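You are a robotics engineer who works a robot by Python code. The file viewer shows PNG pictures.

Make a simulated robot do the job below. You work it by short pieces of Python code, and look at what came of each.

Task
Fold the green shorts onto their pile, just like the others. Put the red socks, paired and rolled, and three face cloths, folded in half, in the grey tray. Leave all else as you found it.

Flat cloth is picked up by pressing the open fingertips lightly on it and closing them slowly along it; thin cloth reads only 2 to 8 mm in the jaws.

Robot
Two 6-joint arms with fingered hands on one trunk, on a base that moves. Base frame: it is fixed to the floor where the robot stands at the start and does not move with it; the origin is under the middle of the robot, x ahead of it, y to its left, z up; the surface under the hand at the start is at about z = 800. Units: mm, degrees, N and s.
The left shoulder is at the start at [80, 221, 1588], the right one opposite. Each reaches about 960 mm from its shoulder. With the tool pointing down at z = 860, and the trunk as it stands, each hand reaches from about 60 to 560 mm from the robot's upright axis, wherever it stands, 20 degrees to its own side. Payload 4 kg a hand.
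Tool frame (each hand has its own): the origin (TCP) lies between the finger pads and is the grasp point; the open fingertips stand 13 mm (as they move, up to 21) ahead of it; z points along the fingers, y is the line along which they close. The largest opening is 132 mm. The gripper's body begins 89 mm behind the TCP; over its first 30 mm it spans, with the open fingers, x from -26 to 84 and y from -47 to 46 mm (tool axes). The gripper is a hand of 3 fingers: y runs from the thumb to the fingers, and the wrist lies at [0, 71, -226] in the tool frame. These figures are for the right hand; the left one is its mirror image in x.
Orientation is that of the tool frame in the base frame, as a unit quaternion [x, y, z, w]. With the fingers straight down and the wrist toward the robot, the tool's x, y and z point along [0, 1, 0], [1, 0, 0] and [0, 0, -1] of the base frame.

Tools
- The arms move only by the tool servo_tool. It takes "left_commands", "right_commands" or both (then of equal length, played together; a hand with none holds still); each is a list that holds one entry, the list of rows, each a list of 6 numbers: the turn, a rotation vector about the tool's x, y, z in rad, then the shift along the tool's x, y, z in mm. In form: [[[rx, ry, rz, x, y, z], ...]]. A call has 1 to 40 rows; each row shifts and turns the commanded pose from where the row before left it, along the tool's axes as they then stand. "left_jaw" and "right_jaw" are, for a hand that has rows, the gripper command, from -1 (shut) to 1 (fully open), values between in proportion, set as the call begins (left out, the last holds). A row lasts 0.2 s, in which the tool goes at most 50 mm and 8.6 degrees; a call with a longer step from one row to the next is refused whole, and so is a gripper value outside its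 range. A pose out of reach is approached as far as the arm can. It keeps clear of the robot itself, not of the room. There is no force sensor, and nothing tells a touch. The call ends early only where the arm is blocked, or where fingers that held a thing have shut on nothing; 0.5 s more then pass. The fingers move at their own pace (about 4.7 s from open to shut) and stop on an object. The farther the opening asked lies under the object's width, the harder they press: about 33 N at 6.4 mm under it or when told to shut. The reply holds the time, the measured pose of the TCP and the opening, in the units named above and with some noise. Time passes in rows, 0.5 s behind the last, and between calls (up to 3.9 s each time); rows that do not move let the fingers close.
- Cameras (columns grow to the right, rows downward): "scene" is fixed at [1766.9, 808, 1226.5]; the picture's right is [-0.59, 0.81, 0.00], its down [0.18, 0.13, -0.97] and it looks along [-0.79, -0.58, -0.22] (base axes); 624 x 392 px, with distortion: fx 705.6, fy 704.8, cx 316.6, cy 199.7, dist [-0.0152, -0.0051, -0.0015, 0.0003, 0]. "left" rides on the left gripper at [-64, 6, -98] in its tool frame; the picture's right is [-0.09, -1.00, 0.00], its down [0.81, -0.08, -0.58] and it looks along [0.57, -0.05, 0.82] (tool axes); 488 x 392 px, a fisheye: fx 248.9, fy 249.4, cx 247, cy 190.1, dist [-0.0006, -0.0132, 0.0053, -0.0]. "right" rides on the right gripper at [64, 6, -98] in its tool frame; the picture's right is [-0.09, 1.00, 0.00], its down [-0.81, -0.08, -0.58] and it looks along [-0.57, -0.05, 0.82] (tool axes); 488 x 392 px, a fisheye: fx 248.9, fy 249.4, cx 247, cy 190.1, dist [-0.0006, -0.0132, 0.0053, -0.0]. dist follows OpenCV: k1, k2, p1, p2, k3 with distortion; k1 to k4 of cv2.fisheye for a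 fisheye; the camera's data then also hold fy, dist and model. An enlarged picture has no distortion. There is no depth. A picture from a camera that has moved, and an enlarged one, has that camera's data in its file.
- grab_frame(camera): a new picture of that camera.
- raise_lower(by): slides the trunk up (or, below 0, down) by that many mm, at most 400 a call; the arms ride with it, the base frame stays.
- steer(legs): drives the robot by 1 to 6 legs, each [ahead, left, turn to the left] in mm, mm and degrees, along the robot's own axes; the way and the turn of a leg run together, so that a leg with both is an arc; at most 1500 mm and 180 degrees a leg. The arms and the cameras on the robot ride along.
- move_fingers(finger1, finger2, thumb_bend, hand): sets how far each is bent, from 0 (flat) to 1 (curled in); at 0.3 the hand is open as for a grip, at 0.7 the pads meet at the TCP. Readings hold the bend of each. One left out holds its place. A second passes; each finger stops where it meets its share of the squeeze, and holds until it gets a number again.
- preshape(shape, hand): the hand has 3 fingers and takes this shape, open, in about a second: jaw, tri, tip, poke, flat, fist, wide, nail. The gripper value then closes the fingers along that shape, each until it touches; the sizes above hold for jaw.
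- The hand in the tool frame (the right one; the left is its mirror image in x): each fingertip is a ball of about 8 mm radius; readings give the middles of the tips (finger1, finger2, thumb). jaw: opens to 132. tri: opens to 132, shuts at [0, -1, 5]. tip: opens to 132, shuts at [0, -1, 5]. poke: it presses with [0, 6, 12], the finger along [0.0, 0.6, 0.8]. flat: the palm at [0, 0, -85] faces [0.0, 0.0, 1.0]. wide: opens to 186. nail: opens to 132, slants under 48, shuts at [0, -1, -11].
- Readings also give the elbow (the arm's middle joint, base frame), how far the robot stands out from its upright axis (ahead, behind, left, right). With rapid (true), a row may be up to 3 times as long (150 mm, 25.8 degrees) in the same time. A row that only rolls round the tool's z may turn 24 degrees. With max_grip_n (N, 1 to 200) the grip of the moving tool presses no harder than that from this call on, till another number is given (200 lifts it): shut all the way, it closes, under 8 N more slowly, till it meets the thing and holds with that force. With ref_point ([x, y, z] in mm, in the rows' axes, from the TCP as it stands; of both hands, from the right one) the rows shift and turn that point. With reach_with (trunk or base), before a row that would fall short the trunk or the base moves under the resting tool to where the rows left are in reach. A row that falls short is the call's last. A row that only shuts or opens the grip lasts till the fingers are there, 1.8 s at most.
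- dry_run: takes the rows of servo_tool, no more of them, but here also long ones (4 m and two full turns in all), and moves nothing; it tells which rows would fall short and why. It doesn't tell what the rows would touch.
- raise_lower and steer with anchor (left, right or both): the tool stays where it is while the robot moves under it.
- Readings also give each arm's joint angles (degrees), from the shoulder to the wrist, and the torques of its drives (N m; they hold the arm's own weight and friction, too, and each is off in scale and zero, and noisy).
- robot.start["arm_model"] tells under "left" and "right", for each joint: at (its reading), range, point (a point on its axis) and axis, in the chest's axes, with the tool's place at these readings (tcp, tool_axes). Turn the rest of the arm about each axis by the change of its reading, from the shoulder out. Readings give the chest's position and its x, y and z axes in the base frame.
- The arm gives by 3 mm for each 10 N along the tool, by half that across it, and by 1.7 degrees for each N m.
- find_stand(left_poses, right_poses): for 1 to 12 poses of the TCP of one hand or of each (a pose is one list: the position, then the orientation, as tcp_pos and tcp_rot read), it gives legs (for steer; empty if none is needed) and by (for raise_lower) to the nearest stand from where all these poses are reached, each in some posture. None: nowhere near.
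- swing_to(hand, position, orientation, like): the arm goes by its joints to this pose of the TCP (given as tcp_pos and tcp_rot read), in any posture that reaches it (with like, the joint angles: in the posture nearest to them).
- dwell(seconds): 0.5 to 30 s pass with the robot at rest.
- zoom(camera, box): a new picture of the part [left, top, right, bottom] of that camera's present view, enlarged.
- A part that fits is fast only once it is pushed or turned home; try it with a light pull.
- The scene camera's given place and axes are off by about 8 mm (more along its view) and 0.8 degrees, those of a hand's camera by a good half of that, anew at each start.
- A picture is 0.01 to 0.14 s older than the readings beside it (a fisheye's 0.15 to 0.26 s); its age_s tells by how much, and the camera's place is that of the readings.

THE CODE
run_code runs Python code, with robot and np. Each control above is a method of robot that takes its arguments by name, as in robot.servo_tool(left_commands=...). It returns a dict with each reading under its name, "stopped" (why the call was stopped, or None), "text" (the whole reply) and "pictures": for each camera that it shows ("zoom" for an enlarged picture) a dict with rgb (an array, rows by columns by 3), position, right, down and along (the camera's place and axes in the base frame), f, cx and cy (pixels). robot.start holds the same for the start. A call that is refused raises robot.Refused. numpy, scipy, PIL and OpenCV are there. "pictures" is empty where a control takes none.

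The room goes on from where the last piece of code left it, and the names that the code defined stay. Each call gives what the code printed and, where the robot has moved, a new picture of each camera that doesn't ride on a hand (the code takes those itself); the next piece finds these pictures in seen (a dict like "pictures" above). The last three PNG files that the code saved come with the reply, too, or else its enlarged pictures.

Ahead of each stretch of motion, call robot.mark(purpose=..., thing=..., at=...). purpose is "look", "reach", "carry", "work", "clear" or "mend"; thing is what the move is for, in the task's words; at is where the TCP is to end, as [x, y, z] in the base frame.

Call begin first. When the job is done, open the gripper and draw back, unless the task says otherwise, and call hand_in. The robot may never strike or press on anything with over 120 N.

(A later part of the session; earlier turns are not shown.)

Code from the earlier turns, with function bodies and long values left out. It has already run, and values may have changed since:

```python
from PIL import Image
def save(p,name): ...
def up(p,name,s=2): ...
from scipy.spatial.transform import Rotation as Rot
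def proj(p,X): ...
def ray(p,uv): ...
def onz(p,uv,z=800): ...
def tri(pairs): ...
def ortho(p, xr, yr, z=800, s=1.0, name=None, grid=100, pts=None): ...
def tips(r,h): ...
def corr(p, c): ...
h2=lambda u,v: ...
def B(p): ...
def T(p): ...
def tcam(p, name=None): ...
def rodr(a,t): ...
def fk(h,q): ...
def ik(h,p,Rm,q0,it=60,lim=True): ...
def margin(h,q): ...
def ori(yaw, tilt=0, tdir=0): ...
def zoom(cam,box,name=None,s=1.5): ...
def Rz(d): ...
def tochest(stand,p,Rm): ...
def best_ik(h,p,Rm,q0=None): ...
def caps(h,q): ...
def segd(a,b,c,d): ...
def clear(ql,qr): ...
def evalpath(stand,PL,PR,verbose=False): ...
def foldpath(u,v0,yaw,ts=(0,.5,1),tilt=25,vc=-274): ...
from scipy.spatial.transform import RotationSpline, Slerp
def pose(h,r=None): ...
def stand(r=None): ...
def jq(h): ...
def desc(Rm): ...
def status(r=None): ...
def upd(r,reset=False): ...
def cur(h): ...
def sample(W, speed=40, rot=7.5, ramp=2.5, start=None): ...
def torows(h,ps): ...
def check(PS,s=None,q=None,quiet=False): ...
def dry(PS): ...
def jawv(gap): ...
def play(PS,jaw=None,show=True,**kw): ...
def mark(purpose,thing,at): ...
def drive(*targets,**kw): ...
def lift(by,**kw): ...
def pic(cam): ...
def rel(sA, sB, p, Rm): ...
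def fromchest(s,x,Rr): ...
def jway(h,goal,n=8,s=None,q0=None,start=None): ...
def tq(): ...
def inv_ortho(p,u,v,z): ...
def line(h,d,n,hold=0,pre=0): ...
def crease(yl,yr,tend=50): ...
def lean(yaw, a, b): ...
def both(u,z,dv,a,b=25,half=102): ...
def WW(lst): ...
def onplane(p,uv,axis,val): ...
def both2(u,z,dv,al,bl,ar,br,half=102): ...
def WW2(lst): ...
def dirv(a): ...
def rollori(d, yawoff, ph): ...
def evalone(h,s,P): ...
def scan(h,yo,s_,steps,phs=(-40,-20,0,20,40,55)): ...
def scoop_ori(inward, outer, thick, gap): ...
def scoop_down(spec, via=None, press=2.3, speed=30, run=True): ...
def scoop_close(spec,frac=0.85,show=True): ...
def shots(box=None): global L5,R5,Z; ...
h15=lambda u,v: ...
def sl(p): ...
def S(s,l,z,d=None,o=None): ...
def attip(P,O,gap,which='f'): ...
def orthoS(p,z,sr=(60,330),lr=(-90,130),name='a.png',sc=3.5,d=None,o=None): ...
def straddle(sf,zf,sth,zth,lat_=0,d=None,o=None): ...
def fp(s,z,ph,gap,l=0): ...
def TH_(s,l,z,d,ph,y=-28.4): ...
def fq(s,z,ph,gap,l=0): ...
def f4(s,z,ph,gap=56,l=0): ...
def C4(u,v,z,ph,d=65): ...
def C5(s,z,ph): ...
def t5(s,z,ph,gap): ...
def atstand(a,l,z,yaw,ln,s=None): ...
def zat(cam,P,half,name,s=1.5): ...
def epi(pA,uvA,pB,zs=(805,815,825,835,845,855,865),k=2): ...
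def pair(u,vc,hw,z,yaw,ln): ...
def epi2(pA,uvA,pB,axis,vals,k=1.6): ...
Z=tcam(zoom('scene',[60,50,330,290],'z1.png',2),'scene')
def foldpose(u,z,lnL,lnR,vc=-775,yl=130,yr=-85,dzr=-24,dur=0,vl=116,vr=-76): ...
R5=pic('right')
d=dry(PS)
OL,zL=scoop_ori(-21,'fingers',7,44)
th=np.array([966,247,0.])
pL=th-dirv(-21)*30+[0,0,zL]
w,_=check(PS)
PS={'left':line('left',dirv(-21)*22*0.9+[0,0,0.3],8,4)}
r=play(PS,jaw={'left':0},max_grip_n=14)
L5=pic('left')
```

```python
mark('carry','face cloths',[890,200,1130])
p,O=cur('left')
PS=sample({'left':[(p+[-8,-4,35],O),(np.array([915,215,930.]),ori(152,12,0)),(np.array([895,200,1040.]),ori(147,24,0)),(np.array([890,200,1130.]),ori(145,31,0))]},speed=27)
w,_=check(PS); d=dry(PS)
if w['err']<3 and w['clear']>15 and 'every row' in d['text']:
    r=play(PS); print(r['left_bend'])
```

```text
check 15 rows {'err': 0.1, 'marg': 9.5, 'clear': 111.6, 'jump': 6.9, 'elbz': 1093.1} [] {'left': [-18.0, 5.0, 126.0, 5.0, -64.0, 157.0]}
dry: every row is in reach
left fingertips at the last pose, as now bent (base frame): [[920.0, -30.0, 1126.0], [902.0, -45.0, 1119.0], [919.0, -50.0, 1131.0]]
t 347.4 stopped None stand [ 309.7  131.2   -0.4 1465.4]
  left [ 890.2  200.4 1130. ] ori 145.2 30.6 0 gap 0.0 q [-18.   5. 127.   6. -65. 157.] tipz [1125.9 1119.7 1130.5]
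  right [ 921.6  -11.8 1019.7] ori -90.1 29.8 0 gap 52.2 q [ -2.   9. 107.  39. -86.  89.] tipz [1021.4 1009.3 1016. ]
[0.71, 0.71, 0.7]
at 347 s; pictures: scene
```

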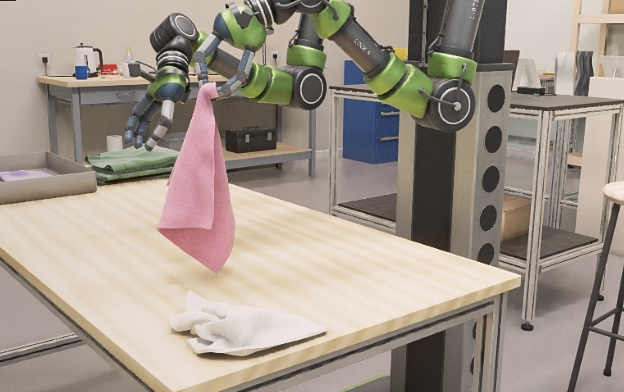

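```python
shots([110,60,340,300])
```

```text
at 349 s; pictures: l.png, r.png, z1.png
```

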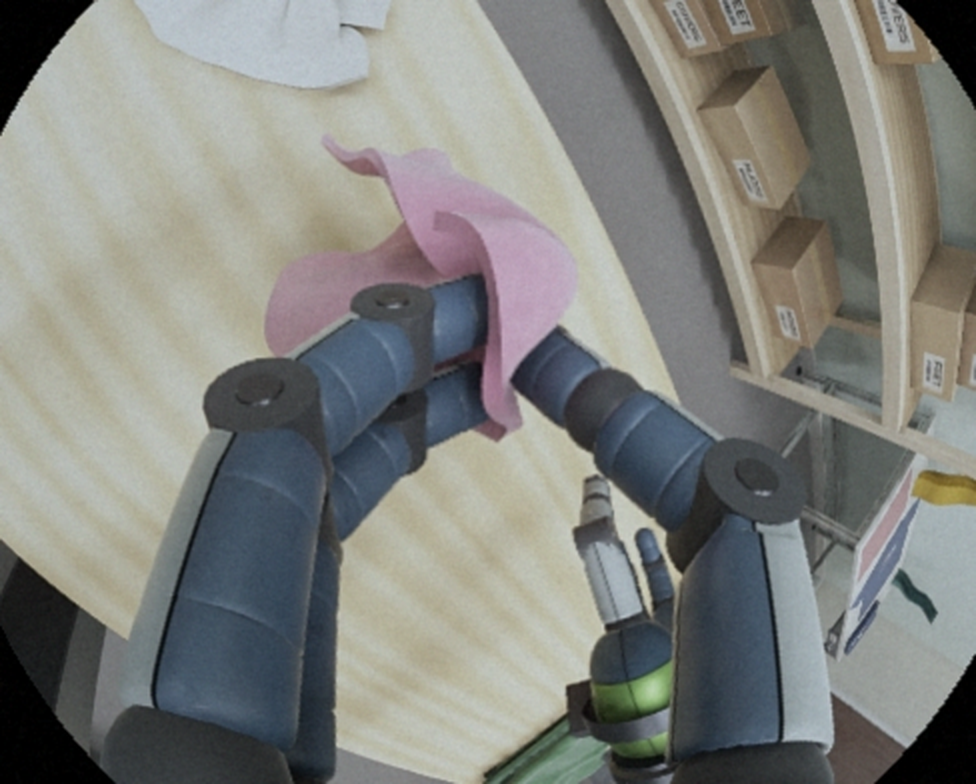

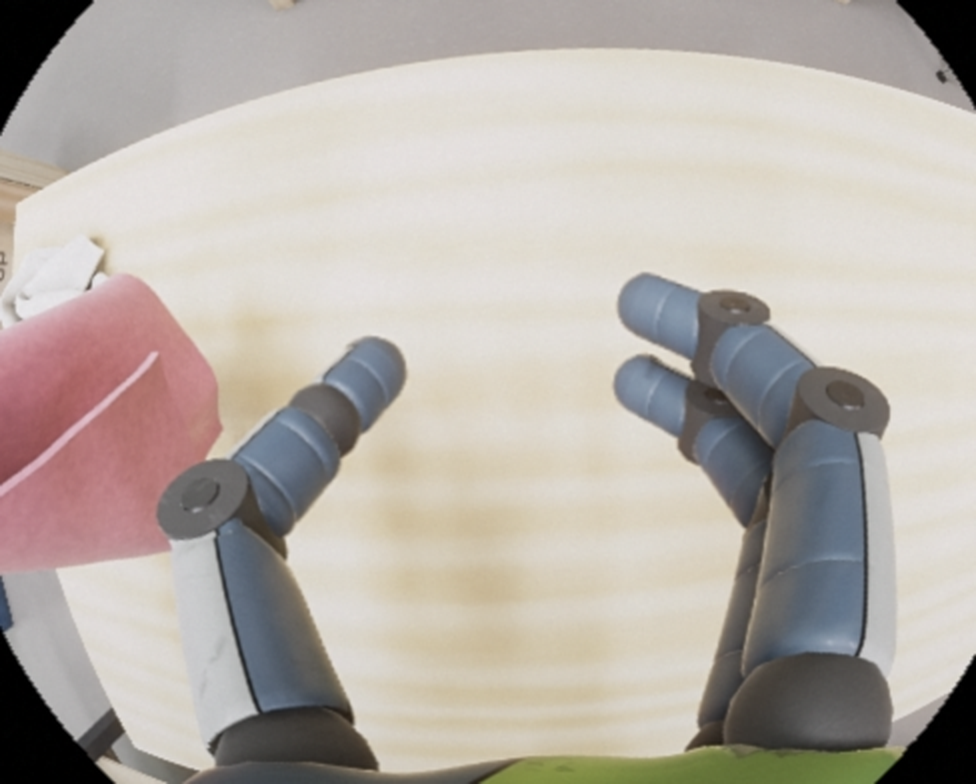

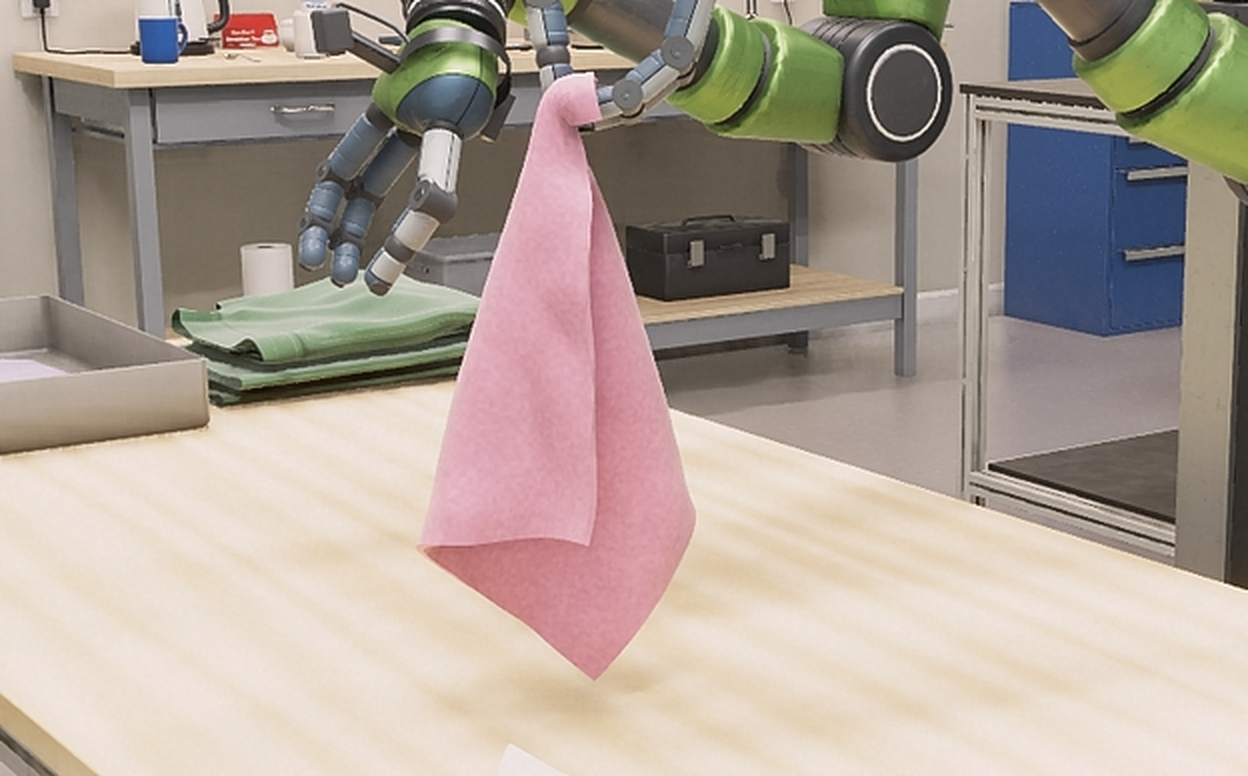

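```python
ZR=tcam(zoom('right',[0,120,170,290],'z2.png',2),'right'); ZL=tcam(zoom('left',[170,130,310,270],'z1.png',2),'left')
S0=pic('scene')
for v_ in (80,100,120,140,160):
    X=onplane(R5,[h2(156,354)],1,v_)[0]; print(X,(proj(ZL,X)*2).round(),(proj(Z,X)*2).round(), round(np.linalg.norm(X-pose('left')[0])))
```

```text
[ 935.8   80.  1033.1] [843. 567.] [398. 261.] 161
[ 936.9  100.  1010.9] [720. 434.] [414. 306.] 163
[938.  120.  988.8] [605. 309.] [430. 351.] 169
[939.2 140.  966.6] [498. 192.] [447. 397.] 181
[940.3 160.  944.4] [396.  82.] [464. 445.] 196
at 354 s; pictures: z2.png, z1.png
```

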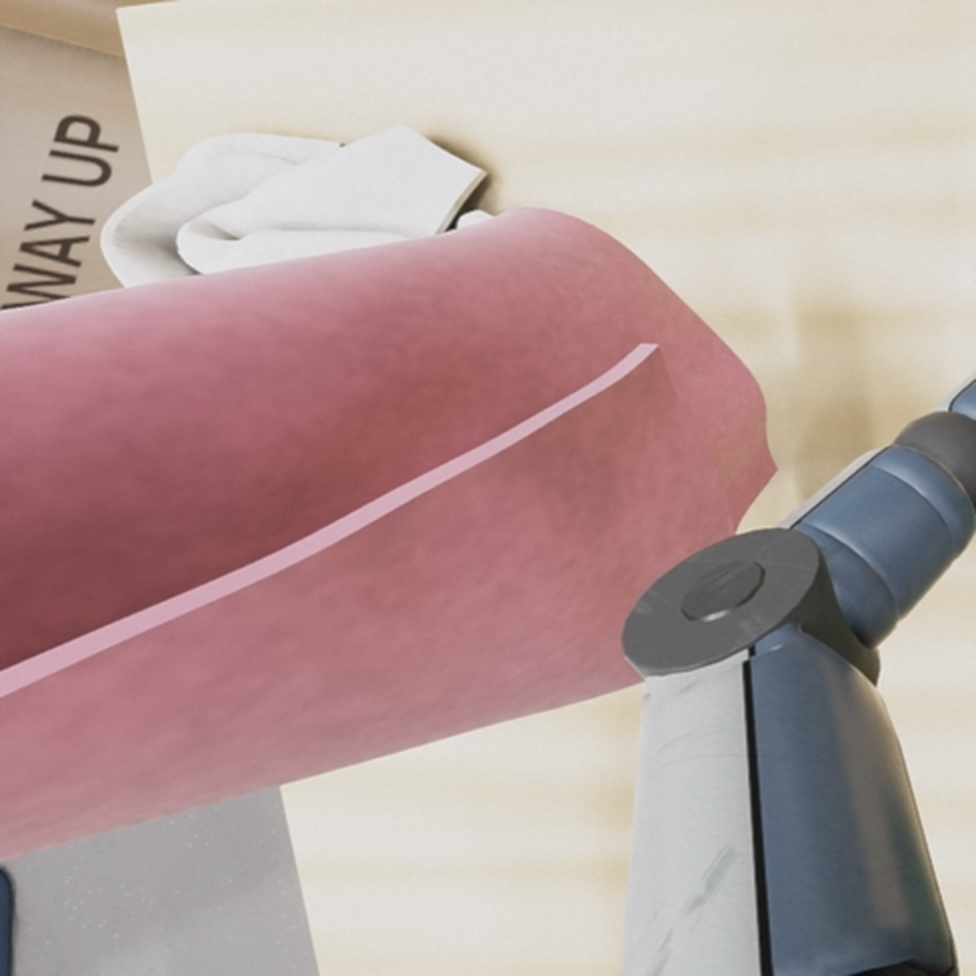

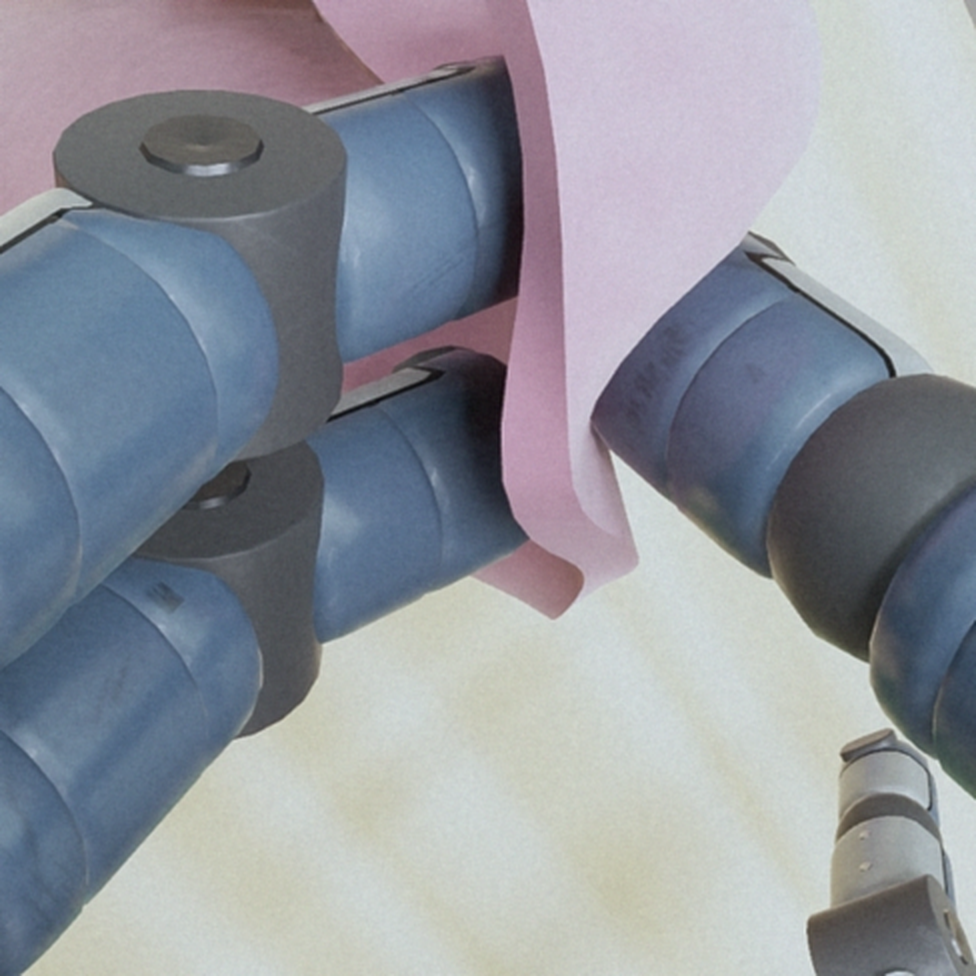

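```python
s=stand()
for pos in ([890,200],[840,160],[800,120]):
  for dl in (45,60,75,90):
    OLn=ori(145-dl,31,0); pl=(np.array([*pos,1130.]),OLn)
    off=Rz(-dl)@np.array([51,-32,0.]); zh=158-dl
    row=[]
    for ln in (40,55,70):
        O=ori(zh+90,ln,zh); P=np.array([*pos,930.])+off+dirv(zh)*30
        row.append((ln,evalpath(s,[pl,pl],[(P-O[:,2]*65,O),(P,O)])[:3].tolist()))
    print(pos,dl,row)
```

```text
[890, 200] 45 [(40, [0.0, 76.6, 9.3]), (55, [6.2, 99.2, 0.1]), (70, [18.5, 128.3, 0.3])]
[890, 200] 60 [(40, [1.9, 66.6, 0.0]), (55, [0.0, 100.0, 43.0]), (70, [4.7, 128.2, 0.1])]
[890, 200] 75 [(40, [6.3, 66.7, 0.2]), (55, [6.3, 99.3, 0.3]), (70, [0.0, 138.8, 31.0])]
[890, 200] 90 [(40, [0.0, 78.6, 20.9]), (55, [0.0, 116.1, 20.9]), (70, [0.0, 135.3, 20.9])]
[840, 160] 45 [(40, [0.0, 76.5, 7.2]), (55, [4.6, 99.1, 0.0]), (70, [12.6, 128.2, 0.1])]
[840, 160] 60 [(40, [0.0, 76.2, 2.6]), (55, [0.0, 119.0, 36.3]), (70, [3.6, 128.2, 0.0])]
[840, 160] 75 [(40, [7.3, 66.6, 0.1]), (55, [4.6, 99.1, 0.1]), (70, [0.0, 135.1, 18.8])]
[840, 160] 90 [(40, [0.0, 77.0, 16.8]), (55, [0.0, 114.3, 16.8]), (70, [0.0, 130.0, 16.8])]
[800, 120] 45 [(40, [0.9, 66.6, 0.0]), (55, [5.3, 99.1, 0.0]), (70, [11.1, 128.2, 0.1])]
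[800, 120] 60 [(40, [0.0, 75.6, 26.3]), (55, [0.0, 115.5, 19.2]), (70, [4.4, 128.4, 0.2])]
[800, 120] 75 [(40, [9.0, 66.6, 0.1]), (55, [0.0, 108.2, 11.5]), (70, [0.0, 130.0, 1.0])]
[800, 120] 90 [(40, [0.0, 76.0, 6.6]), (55, [0.0, 111.9, 6.6]), (70, [0.0, 138.1, 25.3])]
at 354 s; pictures: none, as the robot has not moved
```

```python
for pos in ([890,200],[900,160]):
  for dl,lnl in ((55,31),(70,34),(85,40)):
    OLn=ori(145-dl,lnl,0); pl=(np.array([*pos,1130.]),OLn)
    off=Rz(-dl)@np.array([51,-32,0.]); z0=158-dl
    for dz in (0,-20):
        row=[]; zh=z0+dz
        for ln in (50,65):
            O=ori(zh-90,ln,zh); P=np.array([*pos,930.])+off+dirv(z0)*30
            e=evalpath(s,[pl,pl],[(P-O[:,2]*65,O),(P,O)])[:3].tolist(); q,_=best_ik('right',*tochest(s,P,O),jq('right'))
            row.append((ln,e,q.round().tolist()))
        print(pos,dl,zh,row)
```

```text
[890, 200] 55 103 [(50, [0.0, 68.4, 73.8], [-10.0, 58.0, 2.0, 35.0, -107.0, -28.0]), (65, [0.0, 101.5, 30.9], [-7.0, 41.0, 28.0, 46.0, -115.0, -28.0])]
[890, 200] 55 83 [(50, [0.0, 64.0, 54.4], [-9.0, 30.0, 52.0, 53.0, -113.0, 4.0]), (65, [0.0, 110.5, 35.6], [-5.0, 32.0, 39.0, 60.0, -111.0, -13.0])]
[890, 200] 70 88 [(50, [0.0, 62.3, 74.0], [-9.0, 32.0, 49.0, 51.0, -115.0, -0.0]), (65, [0.0, 109.1, 52.2], [-6.0, 36.0, 32.0, 57.0, -113.0, -18.0])]
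[890, 200] 70 68 [(50, [2.1, 48.0, 0.3], [-9.0, 19.0, 70.0, 59.0, -104.0, 18.0]), (65, [5.2, 77.9, 0.3], [-6.0, 18.0, 62.0, 68.0, -101.0, 2.0])]
[890, 200] 85 73 [(50, [0.0, 62.4, 10.0], [-9.0, 20.0, 67.0, 58.0, -107.0, 15.0]), (65, [1.2, 76.4, 0.1], [-6.0, 20.0, 59.0, 67.0, -105.0, -1.0])]
[890, 200] 85 53 [(50, [7.4, 47.7, 0.1], [-11.0, 10.0, 82.0, 61.0, -91.0, 30.0]), (65, [7.4, 77.7, 0.1], [-8.0, 7.0, 77.0, 71.0, -86.0, 12.0])]
[900, 160] 55 103 [(50, [0.0, 64.7, 3.0], [-6.0, 61.0, 2.0, 31.0, -107.0, -32.0]), (65, [0.0, 99.9, 45.6], [-3.0, 42.0, 27.0, 43.0, -115.0, -31.0])]
[900, 160] 55 83 [(50, [0.0, 66.0, 74.7], [-4.0, 31.0, 50.0, 51.0, -115.0, 0.0]), (65, [0.0, 111.6, 53.4], [-1.0, 35.0, 34.0, 57.0, -113.0, -17.0])]
[900, 160] 70 88 [(50, [0.0, 64.8, 92.9], [-5.0, 33.0, 47.0, 48.0, -115.0, -4.0]), (65, [0.0, 110.6, 65.8], [-2.0, 40.0, 26.0, 53.0, -114.0, -23.0])]
[900, 160] 70 68 [(50, [0.0, 64.3, 11.6], [-4.0, 20.0, 68.0, 58.0, -108.0, 15.0]), (65, [1.0, 77.7, 0.2], [-1.0, 19.0, 60.0, 67.0, -105.0, -0.0])]
[900, 160] 85 73 [(50, [0.0, 59.9, 35.4], [-5.0, 21.0, 65.0, 57.0, -111.0, 12.0]), (65, [0.0, 108.0, 18.2], [-1.0, 22.0, 57.0, 65.0, -109.0, -3.0])]
[900, 160] 85 53 [(50, [10.3, 47.7, 0.2], [-6.0, 10.0, 81.0, 61.0, -95.0, 27.0]), (65, [10.3, 77.7, 0.1], [-3.0, 8.0, 75.0, 71.0, -91.0, 10.0])]
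at 354 s; pictures: none, as the robot has not moved
```

```python
for dl in (30,40,50):
    OLn=ori(145-dl,32,0); pl=(np.array([890,200,1130.]),OLn)
    off=Rz(-dl)@np.array([51,-32,0.]); zh=158-dl
    for ln in (55,65,75):
        O=ori(zh+90,ln,zh); P=np.array([890,200,930.])+off+dirv(zh)*30
        q,e=ik('right',*tochest(s,P,O),np.array([-5,30,50,20,-70,160.])); q2,e2=ik('right',*tochest(s,P-O[:,2]*80,O),q)
        print(dl,ln,P.round(),q.round(),round(e),q2.round(),round(e2),round(margin('right',q2).min()))
```

```text
30 55 [900. 170. 930.] [ -7.  37.  37.  68. -70. 147.] 0 [ -2.  44.  33.  66. -76. 148.] 0 24
30 65 [900. 170. 930.] [ -6.  55.   2.  81. -70. 127.] 11 [ -0.  56.   2.  75. -76. 134.] 30 0
30 75 [900. 170. 930.] [ -5.  38.  27.  82. -78. 147.] 39 [  1.  41.  27.  79. -84. 150.] 63 22
40 55 [894. 169. 930.] [ -7.  27.  55.  65. -64. 159.] 0 [ -1.  30.  57.  64. -72. 161.] 0 11
40 65 [894. 169. 930.] [ -5.  31.  41.  77. -66. 152.] 0 [  2.  37.  37.  75. -73. 152.] 0 20
40 75 [894. 169. 930.] [ -4.  42.  14.  89. -70. 138.] 47 [  3.  39.  27.  83. -76. 148.] 21 24
50 55 [889. 169. 930.] [ -7.  19.  67.  62. -57. 168.] 0 [ -0.  21.  72.  60. -67. 171.] 0 1
50 65 [889. 169. 930.] [ -5.  21.  57.  75. -59. 161.] 0 [  3.  24.  59.  72. -67. 164.] 0 8
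50 75 [889. 169. 930.] [ -4.  25.  44.  88. -62. 153.] 0 [  4.  29.  42.  85. -69. 154.] 0 18
at 354 s; pictures: none, as the robot has not moved
```

```python
OLn=ori(105,32,0); zh=118; O=ori(zh+90,60,zh); P=np.array([894,169,930.]); pre=P-O[:,2]*95
mark('reach','face cloths',P)
wr=jway('right',(pre,O),n=6)
for a,b in wr: print(a.round(),b[:,2].round(2))
pl,Ol=cur('left'); wl=[(pl,Slerp([0,1],Rot.from_matrix([Ol,OLn]))(min(1,t*1.5)).as_matrix()) for t in np.linspace(0,1,len(wr)+1)[1:]]
PS=sample({'left':wl,'right':wr},speed=35,rot=7.5)
w,_=check(PS); d=dry(PS)
if w['err']<3 and w['clear']>15 and 'every row' in d['text'] and max(p[1] for p,_ in PS['right'])<110:
    r=play(PS,jaw={'right':46}); print(r['left_bend'])
```

```text
[926.   4. 988.] [ 0.31  0.09 -0.95]
[926.  23. 965.] [ 0.12  0.21 -0.97]
[925.  42. 953.] [-0.06  0.34 -0.94]
[924.  62. 952.] [-0.23  0.49 -0.84]
[926.  81. 961.] [-0.34  0.63 -0.69]
[933.  96. 978.] [-0.41  0.76 -0.5 ]
check 17 rows {'err': 0.1, 'marg': 14.7, 'clear': 119.2, 'jump': 4.9, 'elbz': 1095.5} [] {'left': [-13.0, 10.0, 124.0, 29.0, -84.0, 117.0], 'right': [2.0, 34.0, 48.0, 69.0, -74.0, 157.0]}
dry: every row is in reach
left fingertips at the last pose, as now bent (base frame): [[925.0, -36.0, 1130.0], [904.0, -37.0, 1119.0], [913.0, -52.0, 1128.0]]
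right fingertips at the last pose, as now bent (base frame): [[892.0, -163.0, 965.0], [889.0, -151.0, 986.0], [958.0, -143.0, 976.0]]
t 357.6 stopped None stand [ 309.7  131.2   -0.4 1465.4]
  left [ 890.2  200.8 1130.5] ori 105.3 32.2 0 gap 0.0 q [-12.  10. 125.  29. -84. 117.] tipz [1130.8 1119.1 1128.7]
  right [933.2  96.2 977.5] ori -152.2 60.1 118 gap 45.1 q [  2.  33.  49.  69. -74. 158.] tipz [964.8 985.1 974.7]
[0.71, 0.71, 0.7]
at 358 s; pictures: scene
```

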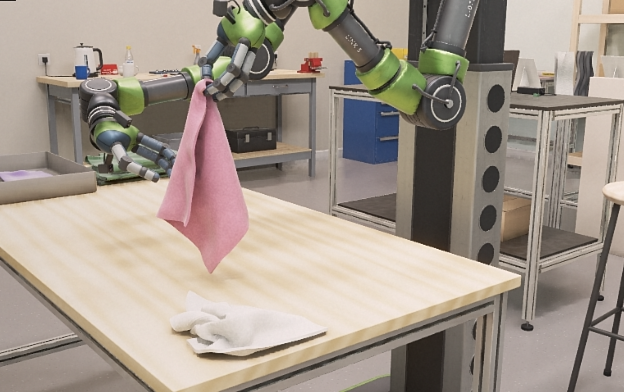

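```python
shots([110,60,340,300])
```

```text
at 359 s; pictures: l.png, r.png, z1.png
```

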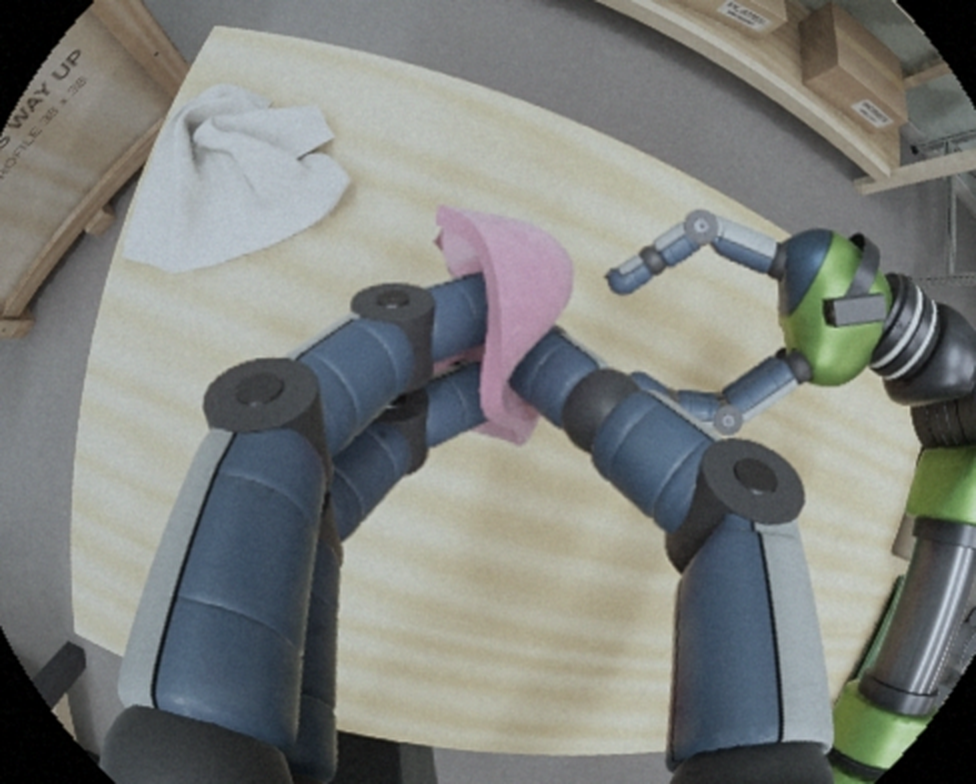

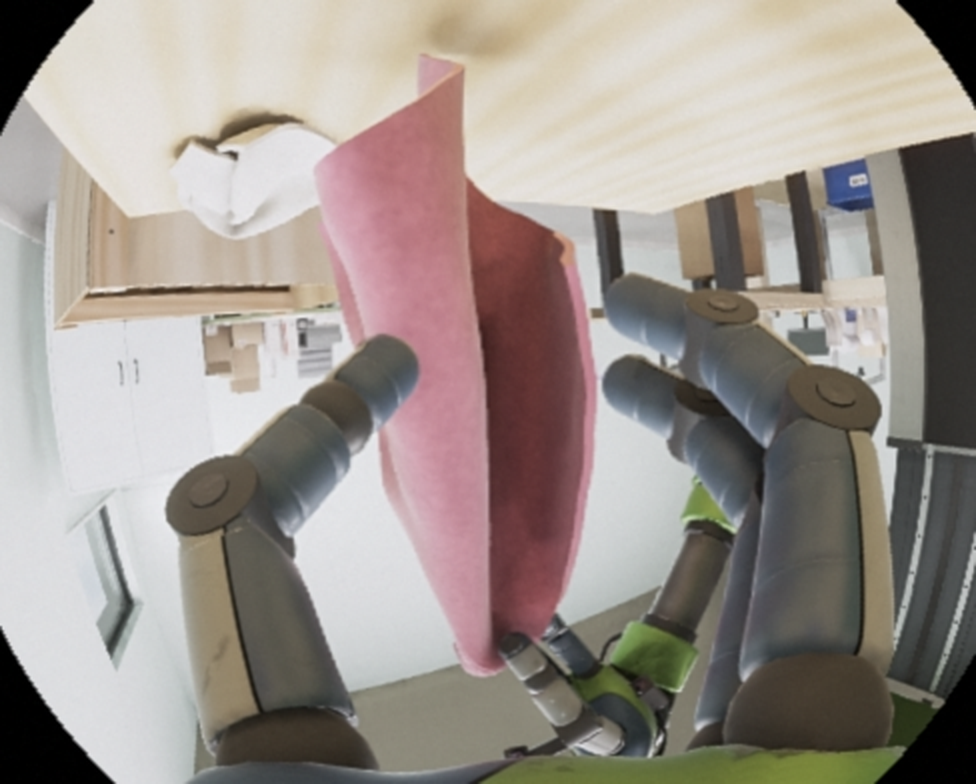

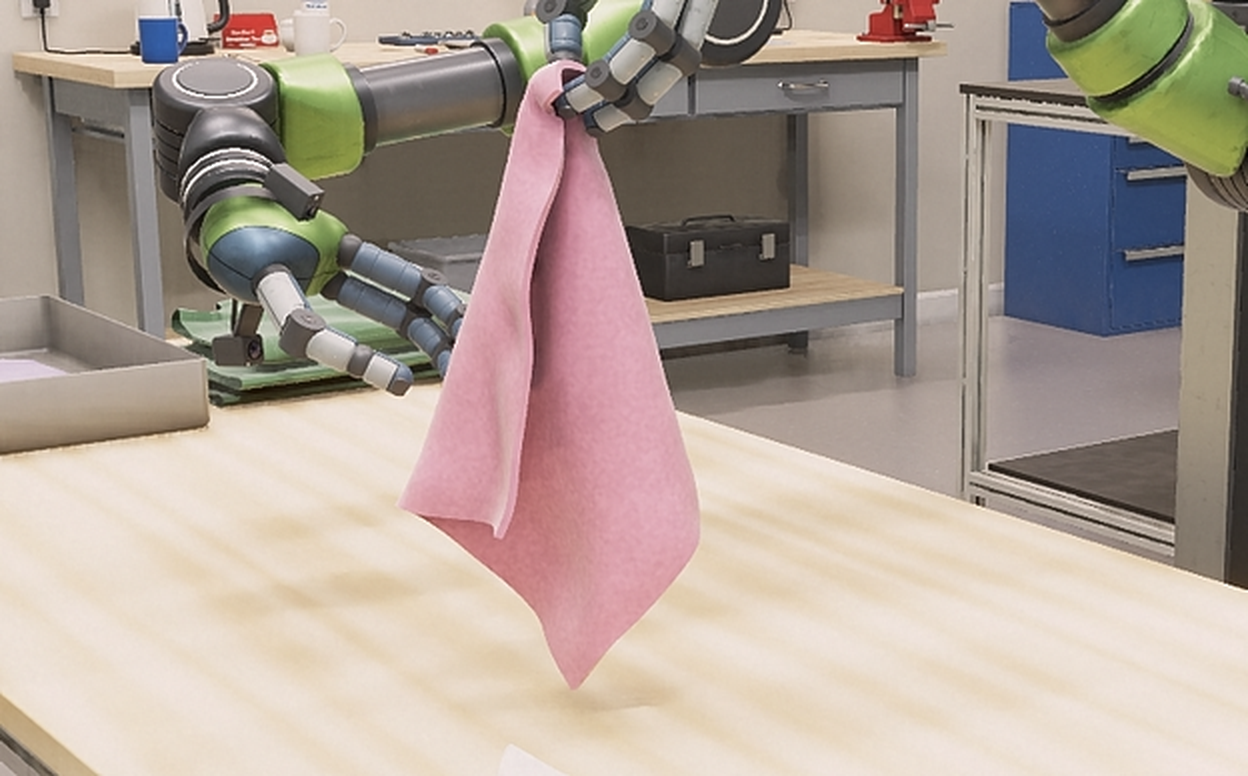

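```python
ZR=tcam(zoom('right',[200,70,340,210],'z2.png',2),'right'); ZL=tcam(zoom('left',[200,130,340,270],'z1.png',2),'left')
R5=pic('right')
print(R5['position'])
for v_ in (110,125,140,155,170,185):
    X=onplane(R5,[h2(566,240)],1,v_)[0]; print(X,(proj(ZL,X)*2).round(),(proj(Z,X)*2).round(), round(np.linalg.norm(X-pose('left')[0])))
```

```text
[986.66382951 -12.42241746 969.22815074]
[903.9 110.  941.4] [585. 383.] [481. 425.] 210
[893.8 125.  938. ] [494. 408.] [510. 433.] 207
[883.7 140.  934.6] [404. 433.] [540. 442.] 205
[873.5 155.  931.2] [315. 459.] [569. 450.] 205
[863.4 170.  927.7] [225. 485.] [599. 459.] 207
[853.3 185.  924.3] [136. 510.] [629. 468.] 210
at 361 s; pictures: z2.png, z1.png
```

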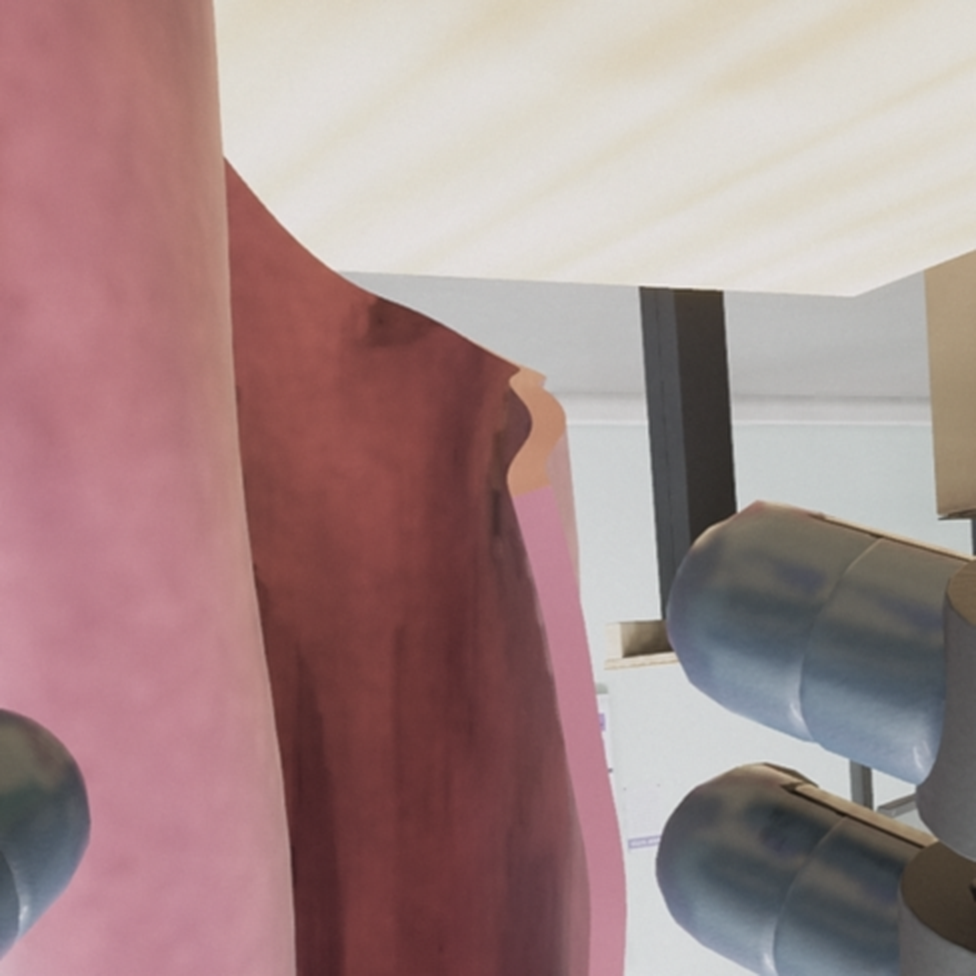

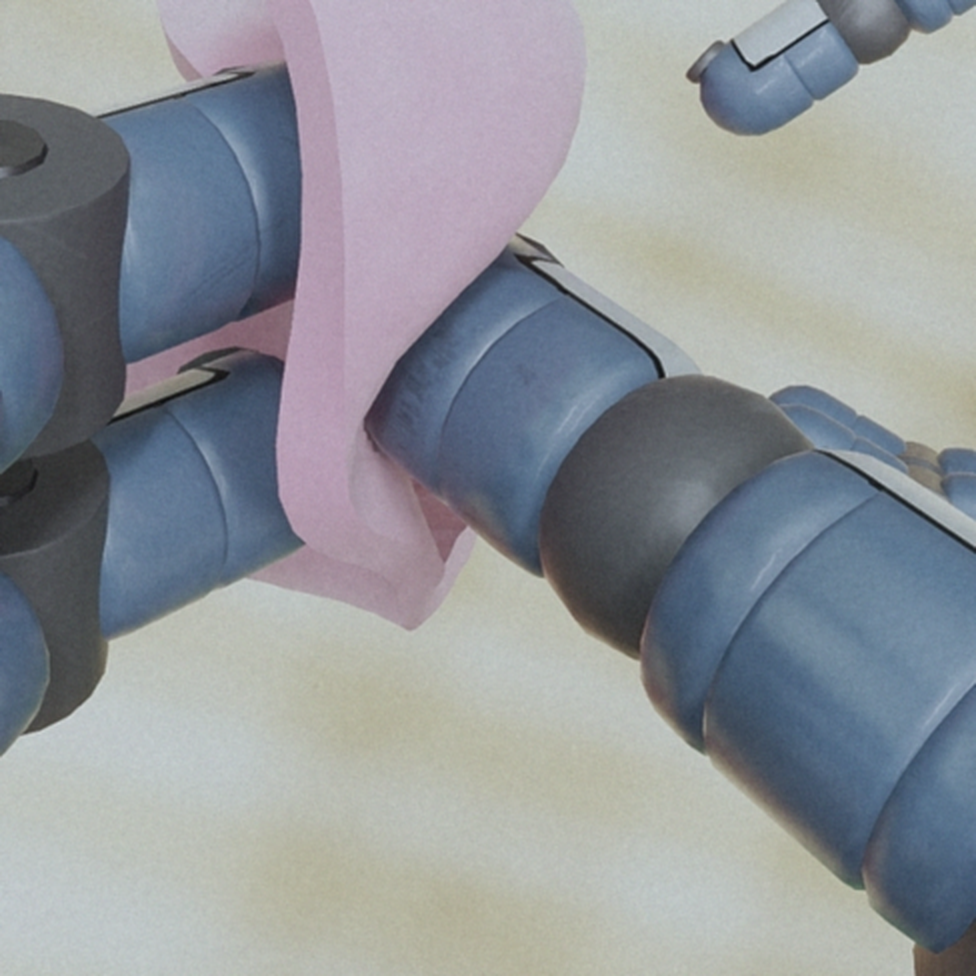

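```python
ZRa=ZR; uvA=h2(531,490)
zh=122; O=ori(zh+90,58,zh); P=np.array([864,168,929.]); pre=P-O[:,2]*78
PS=sample({'right':[(pre,O)]},speed=14)
w,_=check(PS)
if w['err']<3: 
    r=play(PS); R5=pic('right'); up(R5,'r.png'); ZR=zat('right',[880,145,935],60,'z2.png',2)
    ZS=zat('scene',[880,145,935],50,'z3.png',1.5)
```

```text
check 6 rows {'err': 0.1, 'marg': 13.1, 'clear': 115.3, 'jump': 2.2, 'elbz': 1156.4} [] {'right': [-1.0, 29.0, 56.0, 67.0, -76.0, 159.0]}
t 363.0 stopped None stand [ 309.7  131.2   -0.4 1465.4]
  left [ 890.3  200.8 1130.5] ori 105.3 32.2 0 gap 0.0 q [-12.  10. 124.  29. -84. 117.] tipz [1130.8 1119.1 1128.7]
  right [898.8 112.  970.4] ori -147.8 58.1 122 gap 45.1 q [ -0.  28.  58.  66. -76. 160.] tipz [957.7 977.5 967.6]
at 364 s; pictures: scene, r.png, z2.png, z3.png
```

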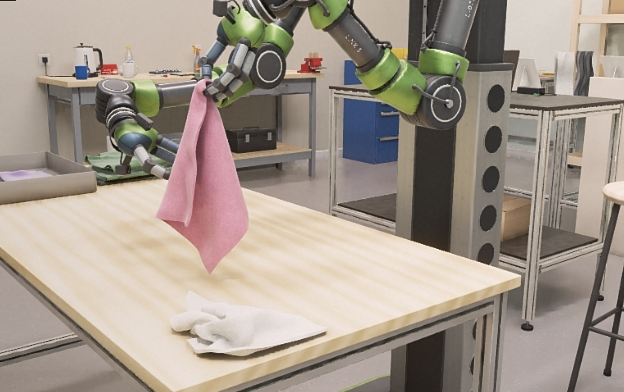

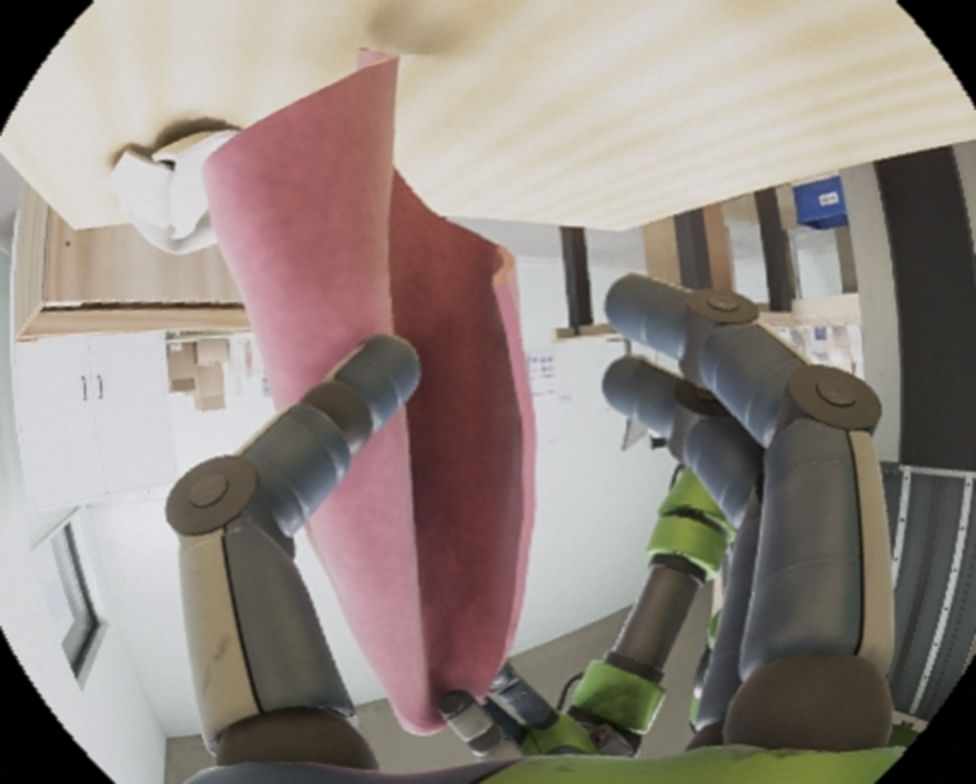

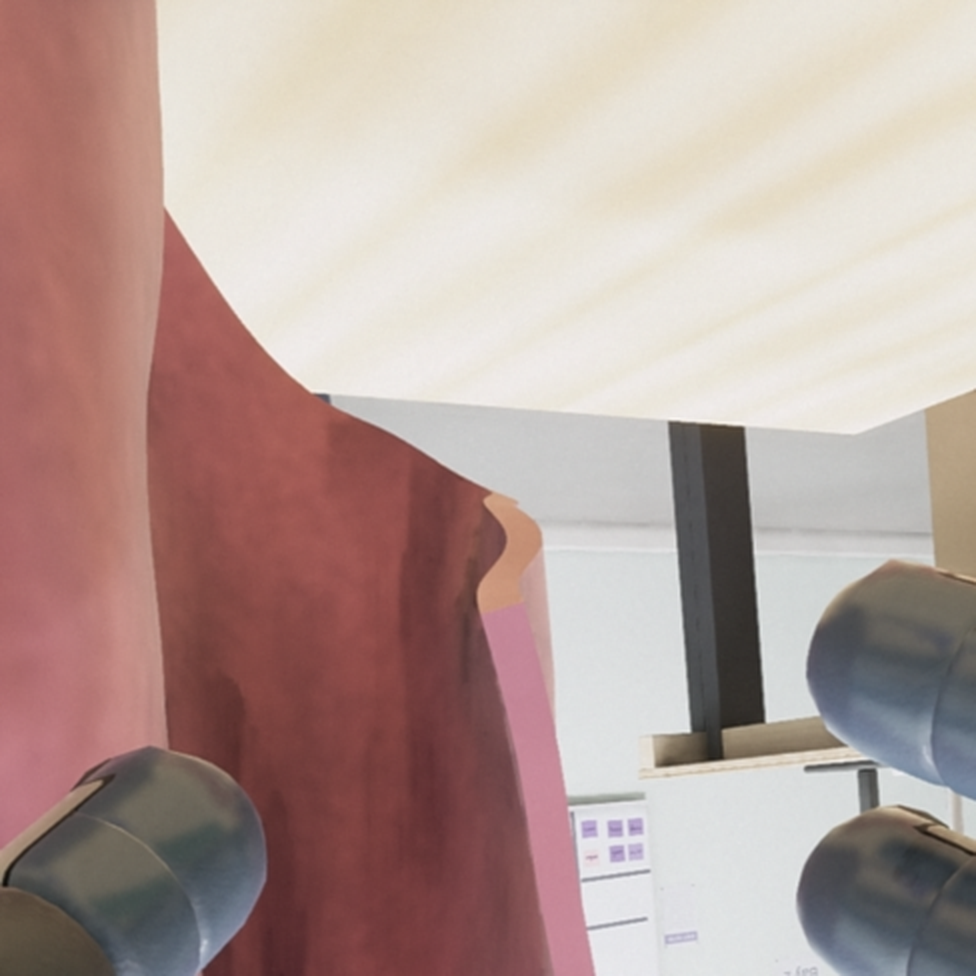

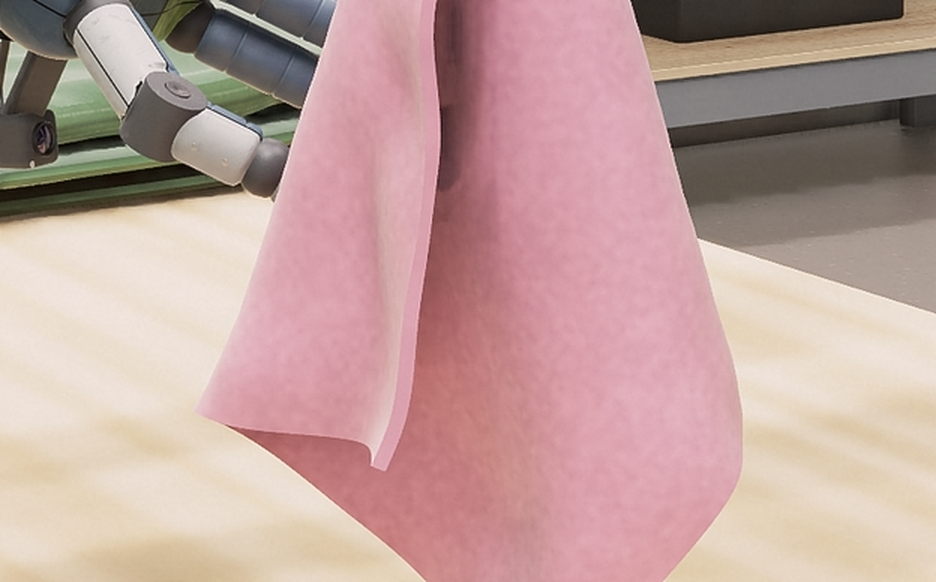

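```python
print('corner',tri([(ZRa,uvA),(ZR,h2(503,608))]))
print('kink',tri([(ZRa,h2(548,422)),(ZR,h2(523,542))]))
print('kink2',tri([(ZRa,h2(528,380)),(ZR,h2(498,498))]))
print('near fold',tri([(ZRa,h2(338,271)),(ZR,h2(312,393))]))
for nm,p_,w_ in (('a',ZRa,42),('b',ZR,44)): print(nm,p_['f'],p_['position'], w_/2/p_['f'])
```

```text
corner (array([842.7, 207.1, 933.9]), [0.3, 0.3])
kink (array([834. , 213.6, 921.6]), [0.0, 0.0])
kink2 (array([843.8, 204. , 916.9]), [0.0, 0.0])
near fold (array([853.5, 250.4, 886.9]), [0.8, 0.8])
a 766.0 [986.66382951 -12.42241746 969.22815074] 0.02741514360313316
b 718.1 [959.64485738   7.19700701 966.05337836] 0.030636401615373902
at 364 s; pictures: none, as the robot has not moved
```

```python
ZRb=zat('right',[880,145,935],60,None); 
Image.fromarray(ZRb['rgb']).resize((976,976),Image.LANCZOS).save('z1.png')
PS=sample({'right':[(np.array([886,130,942.]),O)]},speed=14)
w,_=check(PS)
if w['err']<3: 
    r=play(PS); R5=pic('right'); up(R5,'r.png'); ZR=zat('right',[870,165,940],70,'z2.png',2)
```

```text
check 6 rows {'err': 0.1, 'marg': 13.3, 'clear': 116.5, 'jump': 1.6, 'elbz': 1151.5} [] {'right': [-2.0, 28.0, 53.0, 68.0, -73.0, 156.0]}
t 365.3 stopped None stand [ 309.7  131.2   -0.4 1465.4]
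  left [ 890.4  200.9 1130.5] ori 105.3 32.2 0 gap 0.0 q [-12.  10. 124.  29. -84. 117.] tipz [1130.8 1119.1 1128.7]
  right [886.2 130.1 942.3] ori -147.9 58.2 122 gap 45.1 q [ -2.  27.  55.  68. -73. 156.] tipz [929.6 949.4 939.5]
at 366 s; pictures: scene, z1.png, r.png, z2.png
```

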